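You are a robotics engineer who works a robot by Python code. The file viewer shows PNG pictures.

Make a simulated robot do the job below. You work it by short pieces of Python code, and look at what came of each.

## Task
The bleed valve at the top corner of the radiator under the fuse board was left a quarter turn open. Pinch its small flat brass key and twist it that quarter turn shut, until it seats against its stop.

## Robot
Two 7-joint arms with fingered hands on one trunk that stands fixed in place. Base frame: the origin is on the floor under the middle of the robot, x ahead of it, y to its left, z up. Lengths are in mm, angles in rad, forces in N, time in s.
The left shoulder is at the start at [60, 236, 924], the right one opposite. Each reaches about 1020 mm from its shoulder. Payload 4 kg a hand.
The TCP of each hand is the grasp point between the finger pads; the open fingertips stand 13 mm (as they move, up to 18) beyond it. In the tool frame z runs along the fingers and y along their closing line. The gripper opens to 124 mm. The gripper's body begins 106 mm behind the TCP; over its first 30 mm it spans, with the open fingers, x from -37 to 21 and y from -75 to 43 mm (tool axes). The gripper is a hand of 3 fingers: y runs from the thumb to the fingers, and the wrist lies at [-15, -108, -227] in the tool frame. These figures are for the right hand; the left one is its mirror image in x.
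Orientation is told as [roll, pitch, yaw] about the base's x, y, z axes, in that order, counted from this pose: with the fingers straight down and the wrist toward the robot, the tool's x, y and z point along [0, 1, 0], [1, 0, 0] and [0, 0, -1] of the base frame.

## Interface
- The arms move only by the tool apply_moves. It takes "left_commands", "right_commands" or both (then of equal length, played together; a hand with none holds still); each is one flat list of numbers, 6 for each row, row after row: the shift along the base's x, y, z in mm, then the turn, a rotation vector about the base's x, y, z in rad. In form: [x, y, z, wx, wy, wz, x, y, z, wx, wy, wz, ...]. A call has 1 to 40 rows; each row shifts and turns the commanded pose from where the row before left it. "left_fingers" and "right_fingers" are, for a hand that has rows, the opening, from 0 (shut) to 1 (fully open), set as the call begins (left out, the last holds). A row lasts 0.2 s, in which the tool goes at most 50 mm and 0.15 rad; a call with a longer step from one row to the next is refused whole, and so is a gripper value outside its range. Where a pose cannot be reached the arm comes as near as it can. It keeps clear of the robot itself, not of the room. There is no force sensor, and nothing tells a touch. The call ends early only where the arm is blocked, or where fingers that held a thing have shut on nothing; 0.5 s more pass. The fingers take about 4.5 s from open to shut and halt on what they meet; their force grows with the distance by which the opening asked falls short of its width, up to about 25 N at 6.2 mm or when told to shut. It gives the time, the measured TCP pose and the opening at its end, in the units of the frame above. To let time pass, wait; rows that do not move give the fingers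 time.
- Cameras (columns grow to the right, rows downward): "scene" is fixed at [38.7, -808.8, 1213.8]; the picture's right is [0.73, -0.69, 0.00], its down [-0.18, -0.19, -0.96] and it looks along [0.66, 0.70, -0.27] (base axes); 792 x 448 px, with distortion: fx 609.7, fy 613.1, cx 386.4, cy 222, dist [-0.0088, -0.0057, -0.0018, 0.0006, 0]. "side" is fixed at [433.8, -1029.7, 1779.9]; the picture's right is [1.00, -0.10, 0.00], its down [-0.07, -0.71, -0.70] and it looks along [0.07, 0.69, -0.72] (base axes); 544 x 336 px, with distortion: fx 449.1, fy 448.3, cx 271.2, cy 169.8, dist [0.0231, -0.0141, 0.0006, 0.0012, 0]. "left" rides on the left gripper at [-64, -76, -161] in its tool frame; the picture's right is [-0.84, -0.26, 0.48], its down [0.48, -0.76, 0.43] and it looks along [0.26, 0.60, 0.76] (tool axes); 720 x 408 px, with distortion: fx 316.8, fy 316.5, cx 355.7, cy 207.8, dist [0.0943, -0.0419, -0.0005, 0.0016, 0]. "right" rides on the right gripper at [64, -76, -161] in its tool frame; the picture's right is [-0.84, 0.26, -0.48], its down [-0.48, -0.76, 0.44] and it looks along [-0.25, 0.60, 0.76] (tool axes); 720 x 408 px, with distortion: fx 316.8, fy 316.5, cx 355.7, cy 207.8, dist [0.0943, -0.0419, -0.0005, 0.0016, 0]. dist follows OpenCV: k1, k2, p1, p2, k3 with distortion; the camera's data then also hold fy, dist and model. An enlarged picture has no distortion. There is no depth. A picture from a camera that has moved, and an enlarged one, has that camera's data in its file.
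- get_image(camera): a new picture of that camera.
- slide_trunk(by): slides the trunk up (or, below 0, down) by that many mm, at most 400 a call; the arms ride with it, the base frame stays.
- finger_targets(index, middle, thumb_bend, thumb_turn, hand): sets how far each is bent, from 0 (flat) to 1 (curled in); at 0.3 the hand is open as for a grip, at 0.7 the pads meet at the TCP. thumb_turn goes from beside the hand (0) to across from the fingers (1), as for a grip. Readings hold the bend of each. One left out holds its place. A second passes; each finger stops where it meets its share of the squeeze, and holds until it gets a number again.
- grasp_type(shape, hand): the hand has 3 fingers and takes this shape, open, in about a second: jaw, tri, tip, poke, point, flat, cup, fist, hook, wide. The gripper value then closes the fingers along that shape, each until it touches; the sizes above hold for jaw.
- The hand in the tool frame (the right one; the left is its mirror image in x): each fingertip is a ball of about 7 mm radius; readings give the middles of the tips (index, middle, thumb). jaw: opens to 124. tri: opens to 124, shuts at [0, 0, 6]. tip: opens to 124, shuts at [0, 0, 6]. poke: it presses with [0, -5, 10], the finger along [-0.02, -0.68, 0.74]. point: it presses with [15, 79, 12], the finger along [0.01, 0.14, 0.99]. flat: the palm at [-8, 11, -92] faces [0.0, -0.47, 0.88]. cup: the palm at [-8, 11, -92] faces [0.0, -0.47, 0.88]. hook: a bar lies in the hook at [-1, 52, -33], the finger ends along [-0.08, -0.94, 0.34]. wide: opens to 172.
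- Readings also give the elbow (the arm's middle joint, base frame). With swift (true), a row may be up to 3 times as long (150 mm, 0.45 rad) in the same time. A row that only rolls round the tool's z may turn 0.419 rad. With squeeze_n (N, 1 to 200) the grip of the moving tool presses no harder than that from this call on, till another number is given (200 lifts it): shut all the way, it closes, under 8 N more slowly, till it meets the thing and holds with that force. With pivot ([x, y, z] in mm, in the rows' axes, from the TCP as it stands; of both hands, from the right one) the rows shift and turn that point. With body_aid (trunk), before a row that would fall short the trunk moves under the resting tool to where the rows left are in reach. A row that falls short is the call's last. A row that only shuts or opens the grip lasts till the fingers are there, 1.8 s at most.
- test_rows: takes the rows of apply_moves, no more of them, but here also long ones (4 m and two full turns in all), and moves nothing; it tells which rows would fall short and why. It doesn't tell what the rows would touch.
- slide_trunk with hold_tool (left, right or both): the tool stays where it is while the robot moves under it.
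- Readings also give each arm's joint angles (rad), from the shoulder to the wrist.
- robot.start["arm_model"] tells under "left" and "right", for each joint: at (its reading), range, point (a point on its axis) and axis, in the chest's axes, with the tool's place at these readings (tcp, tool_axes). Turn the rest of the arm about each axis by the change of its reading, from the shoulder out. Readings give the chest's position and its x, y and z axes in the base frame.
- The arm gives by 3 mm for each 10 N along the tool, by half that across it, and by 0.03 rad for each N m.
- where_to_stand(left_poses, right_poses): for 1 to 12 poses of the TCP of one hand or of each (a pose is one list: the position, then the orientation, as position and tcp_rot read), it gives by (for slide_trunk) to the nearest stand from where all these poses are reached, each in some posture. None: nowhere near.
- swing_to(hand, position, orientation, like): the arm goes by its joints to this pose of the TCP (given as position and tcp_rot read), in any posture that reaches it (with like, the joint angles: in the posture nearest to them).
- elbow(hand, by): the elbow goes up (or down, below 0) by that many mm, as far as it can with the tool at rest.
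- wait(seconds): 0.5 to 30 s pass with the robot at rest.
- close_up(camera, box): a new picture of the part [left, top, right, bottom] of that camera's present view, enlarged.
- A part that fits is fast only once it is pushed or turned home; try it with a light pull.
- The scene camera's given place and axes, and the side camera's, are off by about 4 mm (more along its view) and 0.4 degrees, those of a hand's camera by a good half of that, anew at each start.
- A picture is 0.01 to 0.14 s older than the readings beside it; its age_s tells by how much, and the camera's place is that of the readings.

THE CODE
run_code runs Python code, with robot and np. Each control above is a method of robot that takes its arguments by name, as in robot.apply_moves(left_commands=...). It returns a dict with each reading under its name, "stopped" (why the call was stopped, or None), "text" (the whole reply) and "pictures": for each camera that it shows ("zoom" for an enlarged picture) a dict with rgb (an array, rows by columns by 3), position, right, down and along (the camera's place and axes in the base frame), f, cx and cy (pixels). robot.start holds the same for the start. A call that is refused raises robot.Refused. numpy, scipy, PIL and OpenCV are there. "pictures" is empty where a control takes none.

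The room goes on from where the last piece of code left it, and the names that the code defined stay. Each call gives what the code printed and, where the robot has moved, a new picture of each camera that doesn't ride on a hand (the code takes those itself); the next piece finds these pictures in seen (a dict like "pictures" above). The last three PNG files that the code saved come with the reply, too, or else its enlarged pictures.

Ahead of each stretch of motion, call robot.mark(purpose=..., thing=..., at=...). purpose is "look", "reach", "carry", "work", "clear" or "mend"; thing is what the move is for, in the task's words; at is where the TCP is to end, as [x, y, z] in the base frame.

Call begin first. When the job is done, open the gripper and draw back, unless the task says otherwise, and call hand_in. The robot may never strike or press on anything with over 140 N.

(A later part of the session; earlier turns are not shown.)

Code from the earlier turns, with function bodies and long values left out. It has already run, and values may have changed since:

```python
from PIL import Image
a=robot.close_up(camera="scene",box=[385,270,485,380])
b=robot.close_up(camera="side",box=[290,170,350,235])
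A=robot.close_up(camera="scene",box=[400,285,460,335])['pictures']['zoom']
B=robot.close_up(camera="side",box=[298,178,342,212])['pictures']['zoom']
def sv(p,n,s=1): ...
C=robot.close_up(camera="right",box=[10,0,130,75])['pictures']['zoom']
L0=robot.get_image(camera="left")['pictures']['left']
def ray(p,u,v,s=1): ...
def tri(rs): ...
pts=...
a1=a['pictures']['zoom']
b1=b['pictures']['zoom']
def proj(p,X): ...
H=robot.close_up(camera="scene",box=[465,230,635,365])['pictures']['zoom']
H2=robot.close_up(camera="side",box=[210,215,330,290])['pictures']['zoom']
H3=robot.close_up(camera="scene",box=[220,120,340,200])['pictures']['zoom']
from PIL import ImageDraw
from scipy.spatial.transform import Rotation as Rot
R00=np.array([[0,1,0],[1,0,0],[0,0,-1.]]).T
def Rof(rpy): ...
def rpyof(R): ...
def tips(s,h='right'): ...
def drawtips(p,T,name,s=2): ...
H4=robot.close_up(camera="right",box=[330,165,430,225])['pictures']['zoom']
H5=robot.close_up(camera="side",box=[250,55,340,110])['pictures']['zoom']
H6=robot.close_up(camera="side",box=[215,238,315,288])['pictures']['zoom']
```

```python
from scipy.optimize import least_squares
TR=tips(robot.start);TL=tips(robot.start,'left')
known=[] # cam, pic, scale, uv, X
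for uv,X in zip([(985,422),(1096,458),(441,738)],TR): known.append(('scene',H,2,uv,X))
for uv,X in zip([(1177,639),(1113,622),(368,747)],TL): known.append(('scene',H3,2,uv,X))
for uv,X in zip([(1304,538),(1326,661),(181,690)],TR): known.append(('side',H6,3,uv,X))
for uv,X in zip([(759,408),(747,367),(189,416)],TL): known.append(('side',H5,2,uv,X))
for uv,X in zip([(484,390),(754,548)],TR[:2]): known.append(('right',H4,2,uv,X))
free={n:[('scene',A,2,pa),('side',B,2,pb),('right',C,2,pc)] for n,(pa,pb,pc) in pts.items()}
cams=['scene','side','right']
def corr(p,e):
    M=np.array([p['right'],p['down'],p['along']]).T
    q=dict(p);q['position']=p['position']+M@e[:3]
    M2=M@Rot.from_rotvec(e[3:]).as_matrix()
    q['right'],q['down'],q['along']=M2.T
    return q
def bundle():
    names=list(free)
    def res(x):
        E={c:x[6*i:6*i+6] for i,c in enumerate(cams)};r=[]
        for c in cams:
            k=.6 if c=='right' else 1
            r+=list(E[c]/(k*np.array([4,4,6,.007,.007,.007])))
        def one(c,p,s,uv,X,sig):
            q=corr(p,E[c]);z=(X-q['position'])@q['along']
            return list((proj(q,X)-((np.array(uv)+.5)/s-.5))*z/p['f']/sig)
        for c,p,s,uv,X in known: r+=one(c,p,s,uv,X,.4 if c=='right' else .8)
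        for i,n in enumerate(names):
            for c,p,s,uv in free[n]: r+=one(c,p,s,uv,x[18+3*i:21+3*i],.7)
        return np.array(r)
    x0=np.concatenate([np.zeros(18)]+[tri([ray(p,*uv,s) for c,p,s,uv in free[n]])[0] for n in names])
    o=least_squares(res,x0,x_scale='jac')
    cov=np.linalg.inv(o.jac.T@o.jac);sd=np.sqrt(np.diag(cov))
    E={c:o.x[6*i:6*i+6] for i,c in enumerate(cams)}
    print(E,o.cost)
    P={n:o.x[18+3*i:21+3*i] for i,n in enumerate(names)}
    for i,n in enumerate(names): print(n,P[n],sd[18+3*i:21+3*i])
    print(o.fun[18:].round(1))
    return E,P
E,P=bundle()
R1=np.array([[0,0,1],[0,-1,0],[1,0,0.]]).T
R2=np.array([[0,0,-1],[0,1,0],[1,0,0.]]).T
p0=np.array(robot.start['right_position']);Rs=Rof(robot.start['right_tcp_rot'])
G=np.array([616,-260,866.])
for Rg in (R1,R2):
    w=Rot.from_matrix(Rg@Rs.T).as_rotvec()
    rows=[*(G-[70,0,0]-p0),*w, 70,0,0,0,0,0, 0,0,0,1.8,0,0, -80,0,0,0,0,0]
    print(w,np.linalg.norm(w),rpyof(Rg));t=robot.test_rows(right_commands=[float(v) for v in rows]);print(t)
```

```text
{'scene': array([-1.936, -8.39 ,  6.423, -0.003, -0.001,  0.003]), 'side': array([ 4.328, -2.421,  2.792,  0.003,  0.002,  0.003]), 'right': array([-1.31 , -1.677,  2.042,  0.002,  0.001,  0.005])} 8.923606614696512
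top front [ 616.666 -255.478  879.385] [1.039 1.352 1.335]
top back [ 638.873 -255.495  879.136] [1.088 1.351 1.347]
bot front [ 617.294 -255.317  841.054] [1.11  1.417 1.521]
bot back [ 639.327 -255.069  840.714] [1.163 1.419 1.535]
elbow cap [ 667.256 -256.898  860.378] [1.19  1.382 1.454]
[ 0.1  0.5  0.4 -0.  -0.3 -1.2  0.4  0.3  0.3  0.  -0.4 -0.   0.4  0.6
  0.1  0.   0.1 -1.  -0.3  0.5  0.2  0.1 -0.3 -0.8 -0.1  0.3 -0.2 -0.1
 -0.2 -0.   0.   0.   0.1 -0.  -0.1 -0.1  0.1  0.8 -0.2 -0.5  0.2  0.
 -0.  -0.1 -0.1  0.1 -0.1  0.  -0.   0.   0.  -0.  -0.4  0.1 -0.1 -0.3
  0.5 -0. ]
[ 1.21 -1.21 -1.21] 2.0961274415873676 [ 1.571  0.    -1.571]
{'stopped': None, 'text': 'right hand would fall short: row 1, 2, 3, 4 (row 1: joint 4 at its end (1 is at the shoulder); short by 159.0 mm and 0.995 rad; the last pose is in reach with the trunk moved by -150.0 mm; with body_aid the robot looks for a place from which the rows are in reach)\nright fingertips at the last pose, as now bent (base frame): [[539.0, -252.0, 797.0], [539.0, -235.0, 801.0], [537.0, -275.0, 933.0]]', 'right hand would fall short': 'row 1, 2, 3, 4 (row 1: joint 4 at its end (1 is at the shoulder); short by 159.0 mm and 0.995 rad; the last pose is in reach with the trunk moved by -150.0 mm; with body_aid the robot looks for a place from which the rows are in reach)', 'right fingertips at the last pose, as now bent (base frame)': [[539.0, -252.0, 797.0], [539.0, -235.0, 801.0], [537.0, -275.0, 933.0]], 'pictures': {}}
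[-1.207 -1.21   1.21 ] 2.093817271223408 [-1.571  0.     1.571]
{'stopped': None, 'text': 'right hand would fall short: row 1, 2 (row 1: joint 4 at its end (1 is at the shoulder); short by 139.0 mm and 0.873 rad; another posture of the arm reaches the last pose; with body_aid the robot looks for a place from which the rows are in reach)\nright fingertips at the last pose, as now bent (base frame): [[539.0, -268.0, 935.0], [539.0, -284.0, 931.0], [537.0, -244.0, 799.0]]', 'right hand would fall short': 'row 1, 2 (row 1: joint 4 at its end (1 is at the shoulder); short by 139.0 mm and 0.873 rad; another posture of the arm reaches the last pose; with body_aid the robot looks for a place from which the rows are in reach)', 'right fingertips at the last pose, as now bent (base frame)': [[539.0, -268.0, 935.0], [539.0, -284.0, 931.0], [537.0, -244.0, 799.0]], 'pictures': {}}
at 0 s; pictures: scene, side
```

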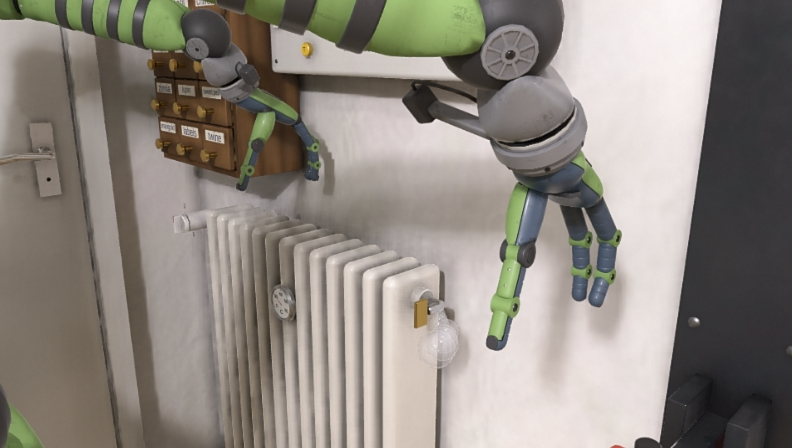

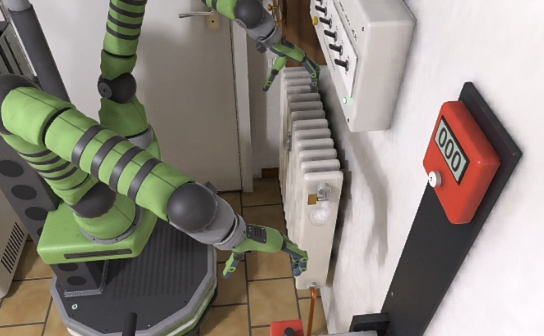

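```python
K=np.array([628,-252.5,860.])
def tr(hand,poses,s=None,pr=True):
    s=s or robot.start
    p=np.array(s[hand+'_position']);R=Rof(s[hand+'_tcp_rot']);rows=[]
    for q,Q in poses:
        rows+=[*(q-p),*Rot.from_matrix(Q@R.T).as_rotvec()];p,R=q,Q
    t=robot.test_rows(**{hand+'_commands':[float(v) for v in rows]})
    return t['text'].split('\n')[0]
Rx=lambda a:Rot.from_rotvec([a,0,0]).as_matrix()
Ry=lambda a:Rot.from_rotvec([0,a,0]).as_matrix()
Rz=lambda a:Rot.from_rotvec([0,0,a]).as_matrix()
for hand in ('right','left'):
  for nm,Rg0 in (('R1',R1),('R2',R2)):
    for tilt in (0,.3,.6):
        Rg=Ry(tilt)@Rg0
        G=K-6*Rg[:,2]
        poses=[(G-50*Rg[:,2],Rg),(G,Rg)]
        for a_ in (.45,.9,1.35,1.8):
            Q=Rx(a_)@Rg;poses.append((K-6*Q[:,2],Q))
        poses.append((K-66*Q[:,2],Q))
        print(hand,nm,tilt,tr(hand,poses))
```

```text
right R1 0 right hand would fall short: row 1, 2, 3, 4, 5, 7 (row 1: joint 4 at its end (1 is at the shoulder); short by 160.0 mm and 0.96 rad; the last pose is in reach with the trunk moved by -100.0 mm; with body_aid the robot looks for a place from which the rows are in reach)
right R1 0.3 right hand would fall short: row 1, 2, 3 (row 1: joint 4 at its end (1 is at the shoulder); short by 131.0 mm and 0.733 rad; another posture of the arm reaches the last pose; with body_aid the robot looks for a place from which the rows are in reach)
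right R1 0.6 every row is in reach
right R2 0 right hand would fall short: row 1 (row 1: joint 4 at its end (1 is at the shoulder); short by 131.0 mm and 0.785 rad; another posture of the arm reaches the last pose; with body_aid the robot looks for a place from which the rows are in reach)
right R2 0.3 every row is in reach
right R2 0.6 right hand would fall short: row 5, 6, 7 (row 5: joint 2, 7 at its end (1 is at the shoulder); short by 1.0 mm and 0.244 rad; another posture of the arm reaches the last pose; with body_aid the robot looks for a place from which the rows are in reach)
left R1 0 left hand would fall short: row 2, 3, 7 (row 2: joint 5 at its end (1 is at the shoulder); short by 9.0 mm and 0.0 rad; another posture of the arm reaches the last pose; with body_aid the robot looks for a place from which the rows are in reach)
left R1 0.3 every row is in reach
left R1 0.6 every row is in reach
left R2 0 left hand would fall short: row 1, 2, 3, 4, 5 (row 1: joint 6, 7 at its end (1 is at the shoulder); short by 130.0 mm and 0.803 rad; another posture of the arm reaches the last pose; with body_aid the robot looks for a place from which the rows are in reach)
left R2 0.3 left hand would fall short: row 1, 2, 3, 4 (row 1: the arm would meet the robot's body; short by 99.0 mm and 0.576 rad; another posture of the arm reaches the last pose; with body_aid the robot looks for a place from which the rows are in reach)
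left R2 0.6 every row is in reach
at 0 s; pictures: scene, side
```

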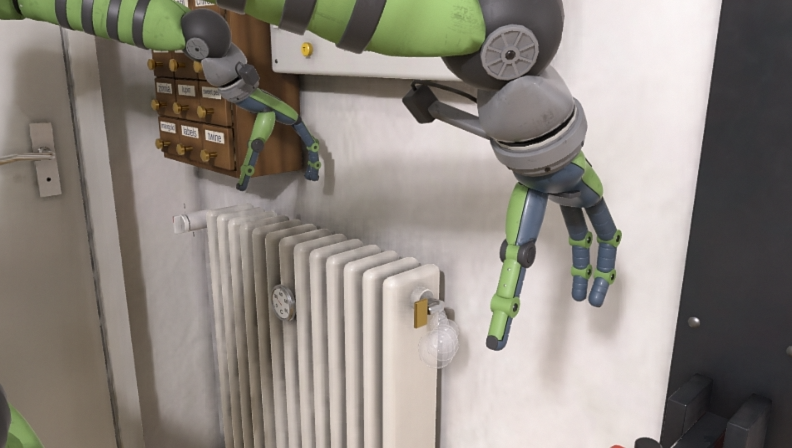

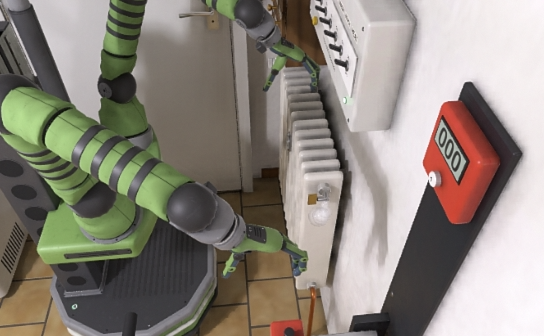

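```python
AM=robot.start['arm_model'];CP=np.array(robot.start['chest position']);CA=np.array(robot.start['chest axes']).T
def fk(hand,q):
    m=AM[hand];R=np.eye(3);t=np.zeros(3);ax=[];pt=[]
    for i in range(7):
        a_=np.array(m['axis'][i]);a_/=np.linalg.norm(a_);p=np.array(m['point'][i])
        ax.append(CA@R@a_);pt.append(CP+CA@(R@p+t))
        Ri=Rot.from_rotvec(a_*(q[i]-m['at'][i])).as_matrix()
        t=R@(p-Ri@p)+t;R=R@Ri
    return CP+CA@(R@np.array(m['tcp'])+t),CA@R@np.array(m['tool_axes']).T,np.array(ax),np.array(pt)
def ik(hand,q,p,R):
    q=np.array(q,float);rg=np.array(AM[hand]['range'])
    for _ in range(60):
        x,Q,ax,pt=fk(hand,q)
        e=np.r_[(p-x)/300,Rot.from_matrix(R@Q.T).as_rotvec()]
        if np.linalg.norm(e)<1e-4:break
        J=np.vstack([np.cross(ax,x-pt).T/300,ax.T])
        q=np.clip(q+J.T@np.linalg.solve(J@J.T+1e-4*np.eye(6),e),rg[:,0],rg[:,1])
    return q,np.linalg.norm(e),pt
from scipy.spatial.transform import Slerp
for hand,tl in (('right',(.4,.45,.5,.55)),('left',(.1,.2,.3))):
    for tilt in tl:
        Rg=Ry(tilt)@R1;G=K-6*Rg[:,2]
        poses=[(G-45*Rg[:,2],Rg),(G,Rg)]
        for a_ in (.45,.9,1.35,1.85):
            Q=Rx(a_)@Rg;poses.append((K-6*Q[:,2],Q))
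        poses.append((K-96*Q[:,2],Q))
        print(hand,tilt,tr(hand,poses)[:170])
        q=AM[hand]['at'];p=np.array(robot.start[hand+'_position']);R=Rof(robot.start[hand+'_tcp_rot'])
        for pp,RR in poses:
            sl=Slerp([0,1],Rot.from_matrix([R,RR]))
            for u in np.linspace(0,1,15): q,e,pt=ik(hand,q,p+(pp-p)*u,sl(u).as_matrix())
            p,R=pp,RR
            if tilt in(.5,.2):print('   ',q.round(2),round(e,3),pt[3].round(),pt[5].round())
cr=lambda p,c:corr(p,E[c])
print('corner highlight',tri([ray(cr(a1,'scene'),219,61),ray(cr(b1,'side'),203,42)]))
print('boss face centre',tri([ray(cr(A,'scene'),722,260,2),ray(cr(B,'side'),635,260,2)]))
S0=robot.start['pictures']
print('fuse board corner',tri([ray(cr(S0['scene'],'scene'),470,80),ray(cr(S0['side'],'side'),349,130)]))
```

```text
right 0.4 right hand would fall short: row 1 (row 1: joint 4 at its end (1 is at the shoulder); short by 105.0 mm and 0.576 rad; another posture of the arm reaches the last pose; w
right 0.45 every row is in reach
right 0.5 every row is in reach
    [ 0.04  0.38  0.4   2.45  1.15 -1.4   0.62] 0.0 [ 241. -351. 1260.] [ 377. -145.  980.]
    [ 0.06  0.48  0.36  2.35  1.08 -1.4   0.61] 0.0 [ 278. -349. 1239.] [ 416. -145.  958.]
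    [ 0.22  0.33  0.43  2.36  1.11 -0.96  0.79] 0.0 [ 223. -380. 1259.] [ 417. -198.  995.]
    [ 0.42  0.24  0.46  2.36  1.   -0.5   1.08] 0.0 [ 186. -400. 1265.] [ 417. -263. 1005.]
    [ 0.93  0.32  0.84  2.34  0.45 -0.21  1.71] 0.0 [ 173. -458. 1236.] [ 417. -325.  987.]
    [ 1.37  0.73  1.26  2.31  0.29 -0.11  1.86] 0.0 [ 152. -581. 1103.] [ 417. -377.  936.]
    [ 1.72  0.76  1.41  2.46  0.21 -0.03  1.8 ] 0.0 [  57. -597. 1094.] [ 338. -418.  924.]
right 0.55 every row is in reach
left 0.1 left hand would fall short: row 2, 6, 7 (row 2: joint 5 at its end (1 is at the shoulder); short by 25.0 mm and 0.0 rad; another posture of the arm reaches the last pose;
left 0.2 every row is in reach
    [-0.93  0.88 -0.07  2.   -2.8   0.94  1.35] 0.0 [ 260.   63. 1224.] [ 359. -145.  930.]
    [-0.83  0.93 -0.03  1.9  -2.86  0.89  1.33] 0.013 [ 292.   71. 1205.] [ 403. -145.  921.]
    [-1.06  0.93 -0.25  1.79 -2.47  0.53  0.83] 0.0 [ 235.   30. 1219.] [ 403. -182.  962.]
    [-1.64  1.41 -1.14  1.63 -1.79 -0.23  0.5 ] 0.0 [  68. -122. 1103.] [ 403. -233.  982.]
    [-1.68  1.71 -1.42  1.45 -2.17 -0.64  0.77] 0.0 [  54. -157. 1001.] [ 403. -288.  978.]
    [-1.64  1.87 -1.54  1.24 -2.46 -0.93  0.74] 0.0 [  74. -164.  943.] [ 403. -341.  947.]
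    [-1.84  1.89 -1.5   1.37 -2.44 -0.99  0.78] 0.0 [  -1. -159.  933.] [ 315. -358.  942.]
left 0.3 every row is in reach
corner highlight (array([ 617.939, -203.842,  891.834]), [0.01, 0.01])
boss face centre (array([ 665.18 , -229.562,  862.783]), [0.73, 0.73])
fuse board corner (array([ 664.357, -317.357, 1174.563]), [17.18, 17.18])
at 0 s; pictures: scene, side
```

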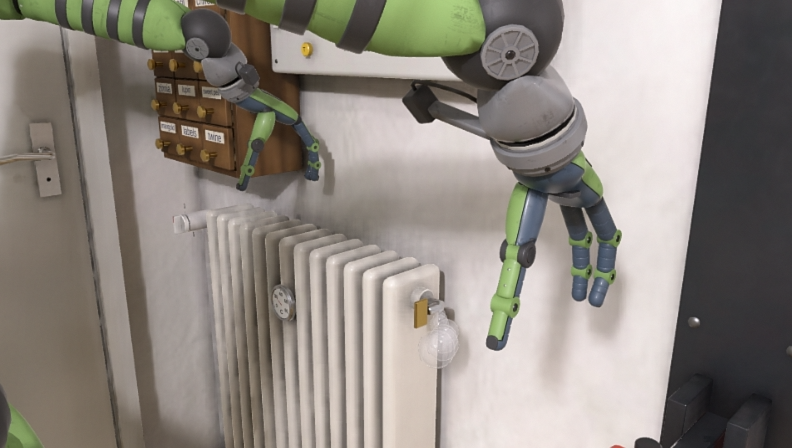

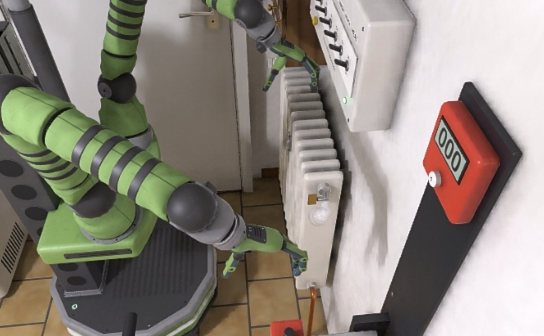

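```python
Rg=Ry(.5)@R1
pre=K-48*Rg[:,2]
def prof(n,ramp=3):
    w=np.minimum(1,np.minimum(np.arange(1,n+1),np.arange(n,0,-1))/(ramp+.5));return w/w.sum()
w=Rot.from_matrix(Rg@Rs.T).as_rotvec()
rows=[float(v) for f in prof(17) for v in np.r_[(pre-p0)*f,w*f]]
print(np.linalg.norm(w)*prof(17).max())
t=robot.test_rows(right_commands=rows);print(t['text'])
if 'every row' in t['text']:
    robot.mark(purpose="reach",thing="bleed valve's brass key",at=[float(v) for v in pre])
    s=robot.apply_moves(right_commands=rows,right_fingers=.24)
    print(s['text'])
    A2=robot.close_up(camera="scene",box=[340,255,470,345])['pictures']['zoom']
    B2=robot.close_up(camera="side",box=[262,172,345,222])['pictures']['zoom']
    R2p=robot.get_image(camera="right")['pictures']['right']
    drawtips(cr(A2,'scene'),tips(s),'A2.png');drawtips(cr(B2,'side'),tips(s),'B2.png',3);sv(R2p,'R2.png',2)
```

```text
0.12723307106334789
every row is in reach
right fingertips at the last pose, as now bent (base frame): [[593.0, -321.0, 887.0], [585.0, -321.0, 873.0], [587.0, -183.0, 882.0]]
clock: 4.7
left_position: [599.6, 50.8, 1012.3]
left_tcp_rot: [0.001, 0.001, 0.0]
left_finger_gap: 123.7
left_shape: jaw
left_bend: [0.3, 0.3, 0.3, 0.98]
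left_fingertips: [[-8.1, 69.0, 4.7], [8.9, 69.2, 4.3], [0.1, -68.6, 1.8]]
left_joint angles: [-0.524, 0.304, 0.04, 1.728, -0.838, 0.857, 0.929]
left_elbow: [194.9, 287.9, 1299.4]
right_position: [584.3, -253.3, 882.1]
right_tcp_rot: [1.068, 0.002, -1.57]
right_finger_gap: 29.6
right_shape: jaw
right_bend: [0.6, 0.61, 0.6, 1.0]
right_fingertips: [[7.7, 21.5, 5.5], [-9.3, 21.8, 4.8], [0.4, -22.3, 8.2]]
right_joint angles: [0.04, 0.38, 0.387, 2.454, 1.141, -1.396, 0.621]
right_elbow: [242.3, -352.2, 1264.3]
right joints allow a turn about the tool's z of: [2.094, -0.524]
trunk travel left (down, up): [-287.0, 303.0]
chest position: [1.4, -0.7, 923.4]
chest axes: [[1.0, 0.0, -0.0017], [0.0, 1.0, 0.0003], [0.0017, -0.0003, 1.0]]
A2.png 888.9031962839185 525.3769928270744 51.78015155570756
A2.png 843.9553173584259 644.1627970470608 51.91083692814391
A2.png 657.8679747836526 486.4914963366703 49.84497133561217
B2.png 770.531500605014 559.3568710615672 52.74641412801196
B2.png 700.538322222246 636.8642735621667 52.31827216952796
B2.png 712.1206471469986 353.40509653258994 51.181919369695024
at 5 s; pictures: scene, side, A2.png, B2.png, R2.png
```

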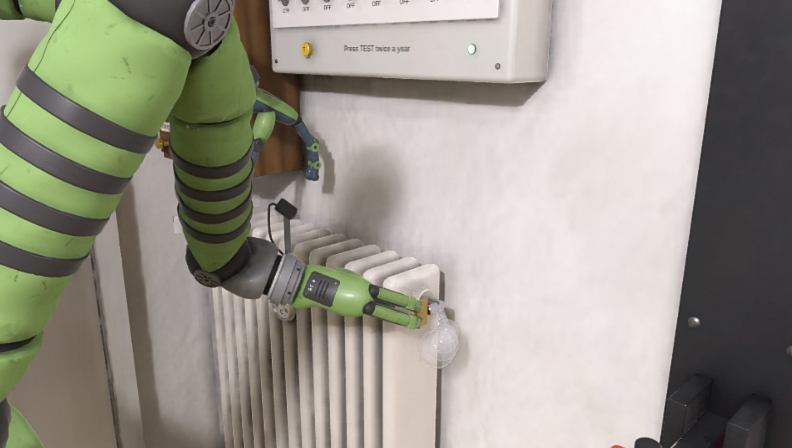

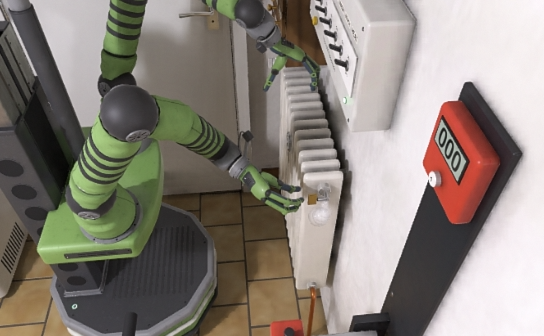

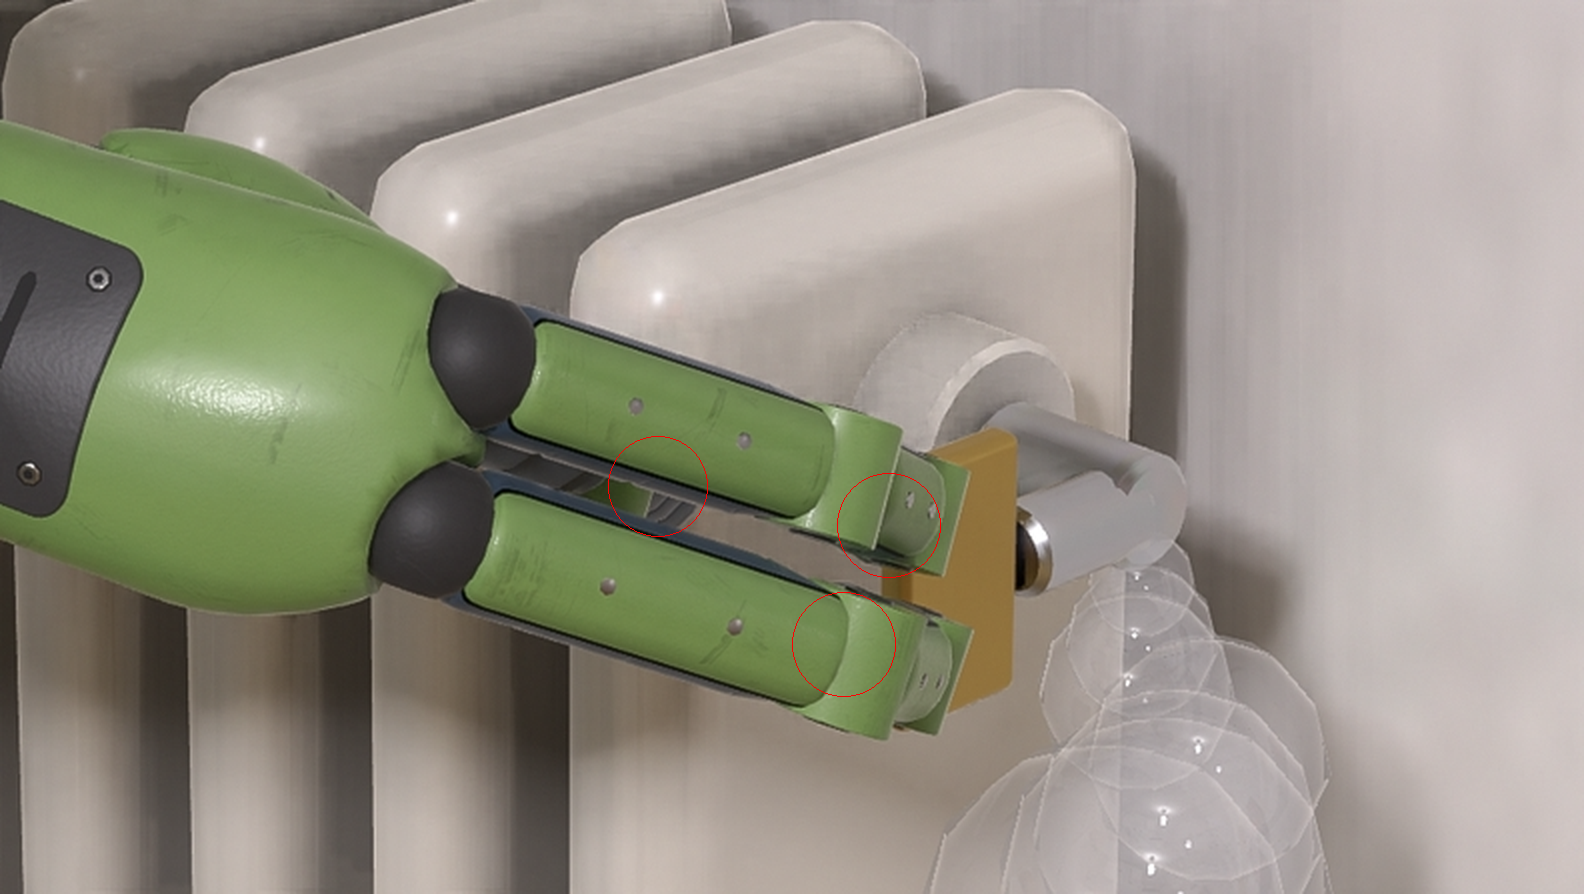

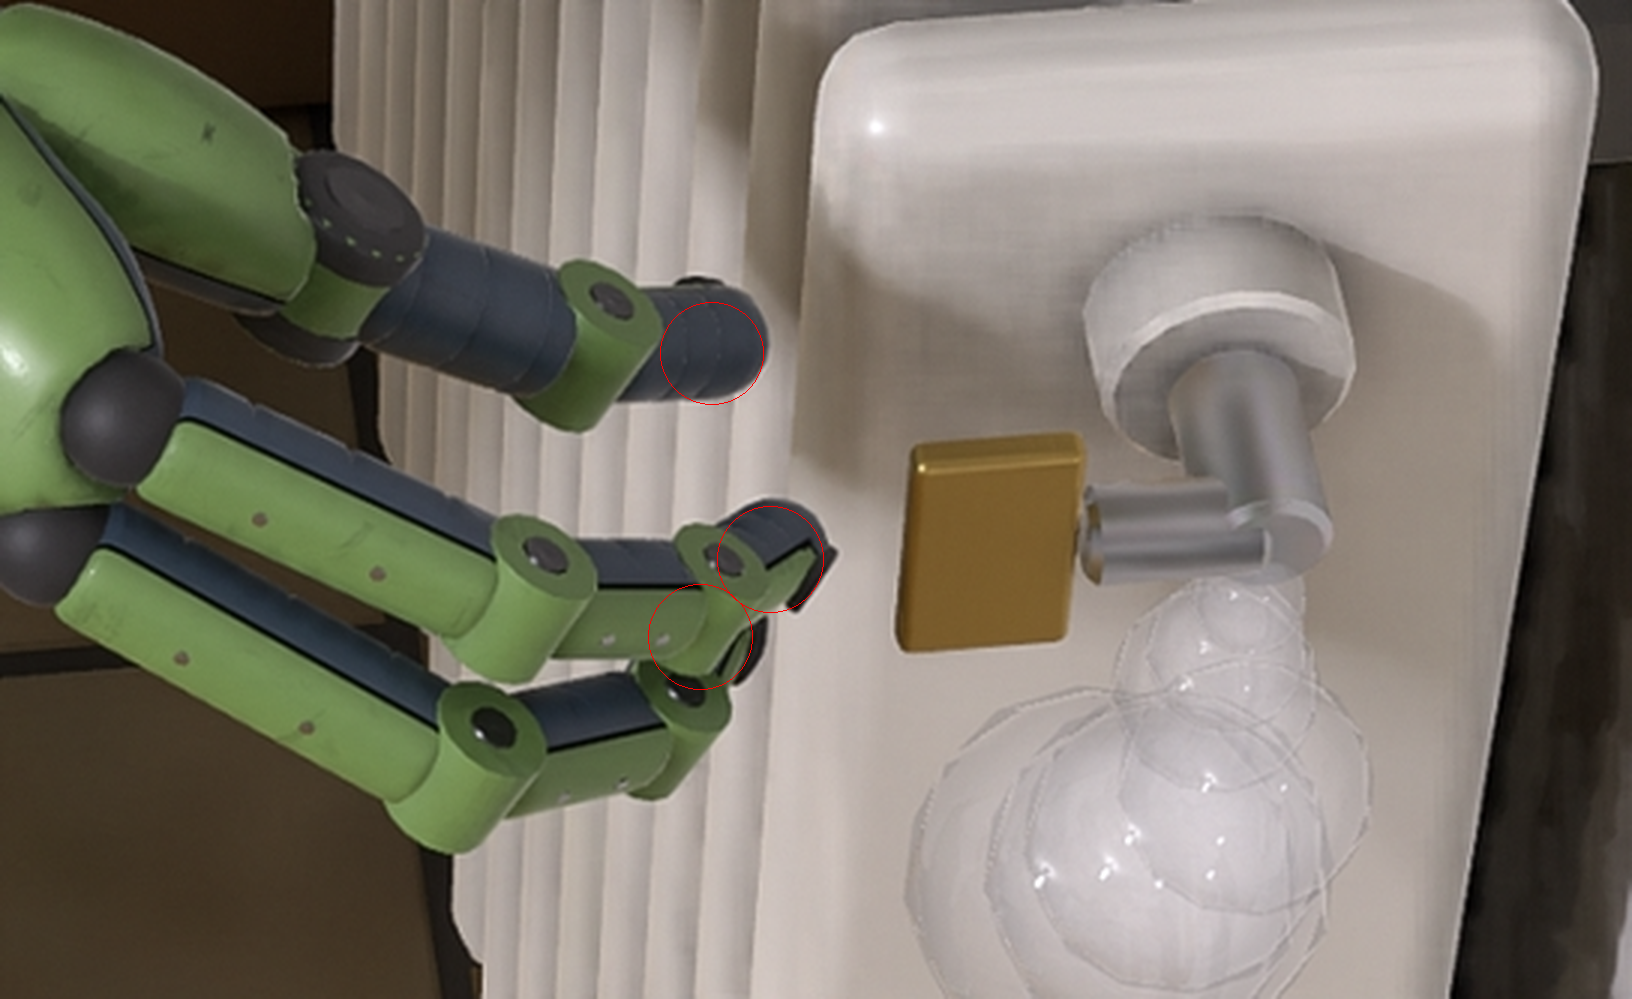

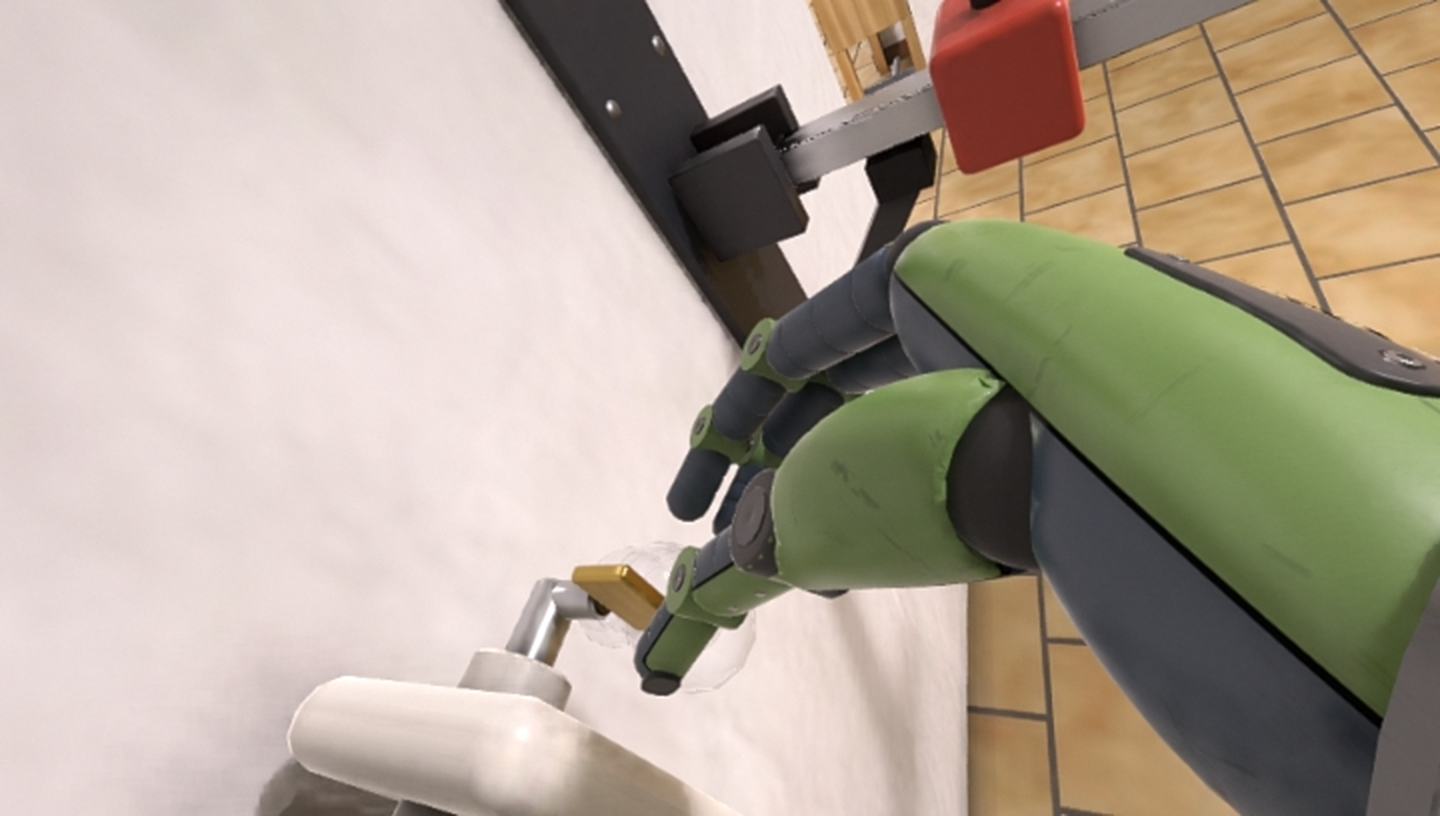

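```python
C2=robot.close_up(camera="right",box=[245,232,385,352])['pictures']['zoom']
C3=robot.close_up(camera="right",box=[255,270,355,326])['pictures']['zoom']
import itertools
def drawkey(p,K,ang,name,s=2,half=(12,3,20),T=None):
    im=Image.fromarray(p['rgb']).resize((p['rgb'].shape[1]*s,p['rgb'].shape[0]*s),Image.LANCZOS);d=ImageDraw.Draw(im)
    cs=list(itertools.product((-1,1),repeat=3))
    f=lambda c:tuple((proj(p,K+Rx(ang)@(np.array(c)*half))+.5)*s-.5)
    for c1,c2 in itertools.combinations(cs,2):
        if sum(x!=y for x,y in zip(c1,c2))==1:d.line([f(c1),f(c2)],fill='cyan')
    d.line([f((-1,0,0)),f((3.3,0,0))],fill='magenta')
    for t in (T if T is not None else []):
        u,v=(proj(p,t)+.5)*s-.5;r=7*p['f']/((t-p['position'])@p['along'])*s
        d.ellipse([u-r,v-r,u+r,v+r],outline='red')
    im.save(name)
drawkey(cr(C2,'right'),K,0,'C2.png',T=tips(s));drawkey(cr(C3,'right'),K,0,'C3.png');drawkey(cr(A,'scene'),K,0,'A.png')
```

```text
at 5 s; pictures: C2.png, C3.png, A.png
```

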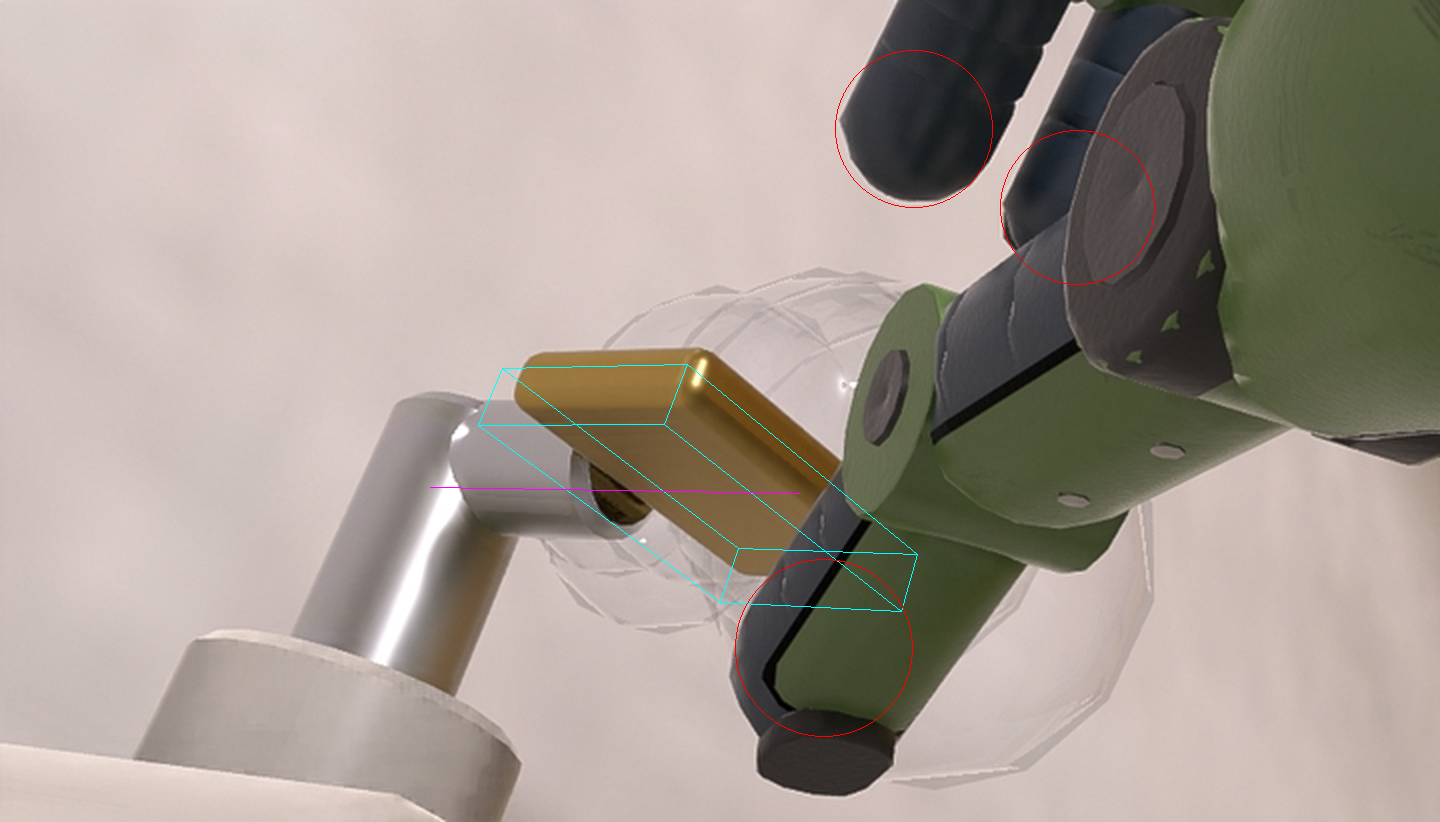

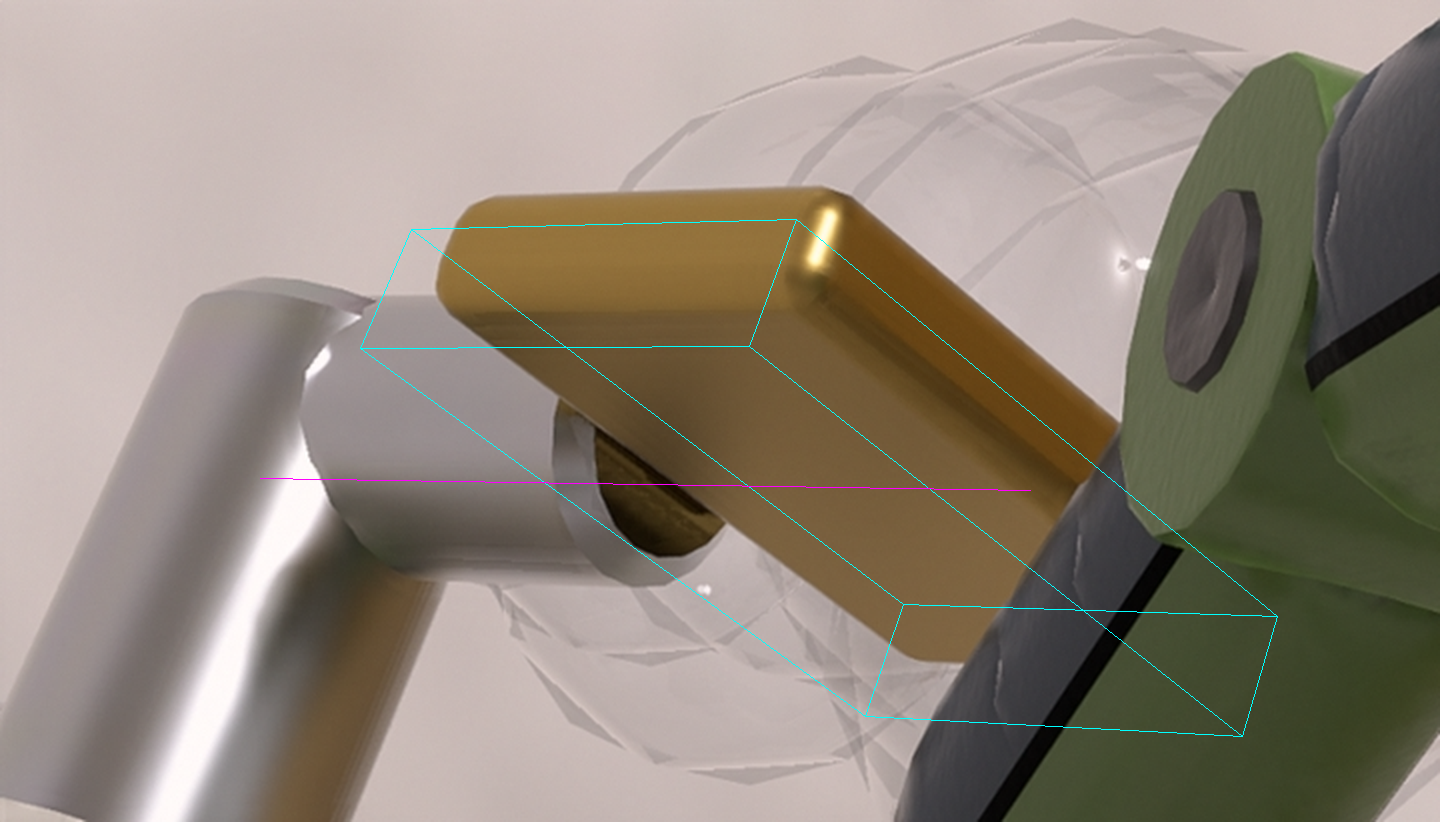

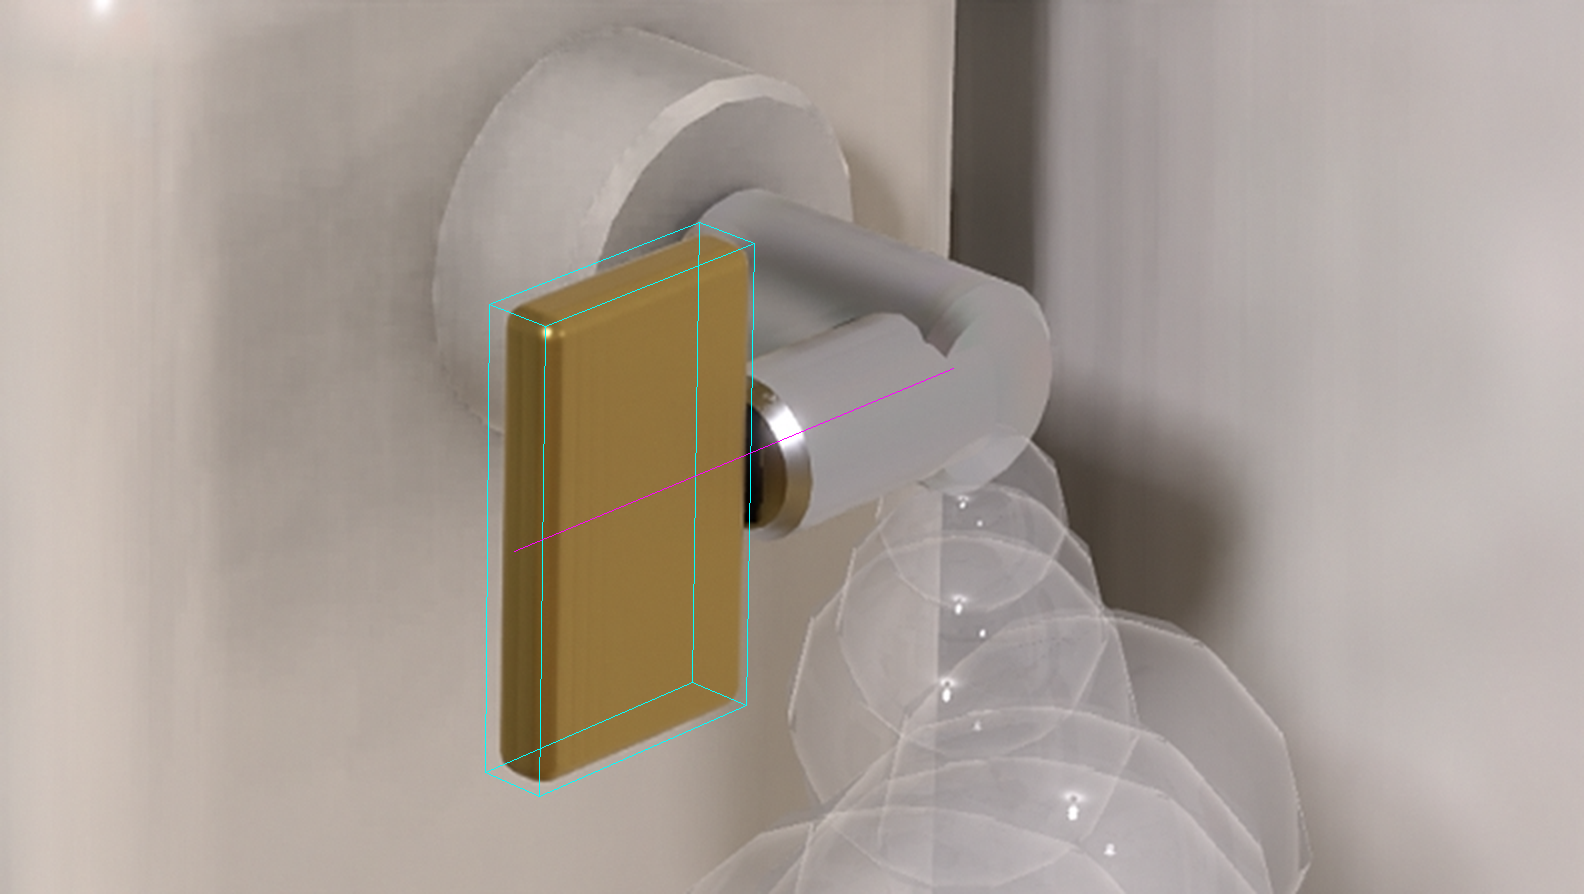

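```python
T2=tips(s)
known+= [('side',B2,3,(714,345),T2[2]),('side',B2,3,(776,553),T2[0]),('right',C2,2,(914,128),T2[0]),('right',C2,2,(822,656),T2[2])]
free['top front'].append(('right',C3,2,(833,194)));free['top back'].append(('right',C3,2,(478,202)))
E,P=bundle()
Kn=np.mean([P[n] for n in ('top front','top back','bot front','bot back')],0)+[0,2.5,0];print(Kn)
drawkey(cr(C3,'right'),Kn,0,'C3.png',half=(11.5,3,19.5));drawkey(cr(A,'scene'),Kn,0,'A.png',half=(11.5,3,19.5));drawkey(cr(B2,'side'),Kn,0,'B2.png',3,half=(11.5,3,19.5),T=T2)
```

```text
{'scene': array([-2.274, -8.486,  5.947, -0.003, -0.001,  0.003]), 'side': array([ 6.866, -2.759,  1.965,  0.003, -0.   ,  0.006]), 'right': array([-1.305, -1.923,  2.812,  0.001,  0.   ,  0.004])} 13.391562251151866
top front [ 615.392 -256.921  880.015] [0.571 0.528 0.632]
top back [ 637.465 -257.052  879.844] [0.596 0.529 0.639]
bot front [ 616.342 -256.46   841.644] [0.914 1.125 1.262]
bot back [ 638.33  -256.206  841.274] [0.949 1.118 1.264]
elbow cap [ 666.28  -257.977  860.805] [0.977 1.094 1.206]
[-0.   0.4  0.2 -0.1 -0.3 -1.3  0.3  0.2  0.2 -0.  -0.4 -0.1  0.6  0.2
  0.4 -0.4  0.6 -1.2 -0.1 -0.1  0.3 -0.5 -0.1 -0.9  0.3  0.2  0.2 -0.1
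  0.4  0.9 -0.2  0.5  0.1  0.6  0.4 -0.9 -0.1  0.1 -0.6  0.4 -0.   0.2
 -1.   0.  -0.   0.  -0.6  1.1 -0.1 -0.2 -1.   0.1  0.3  0.   0.  -0.1
 -0.2  0.1 -0.   0.  -0.   0.   0.  -0.1 -0.4  0.3 -0.2 -0.3  0.5 -0.2]
[ 626.882 -254.16   860.694]
at 5 s; pictures: C3.png, A.png, B2.png
```

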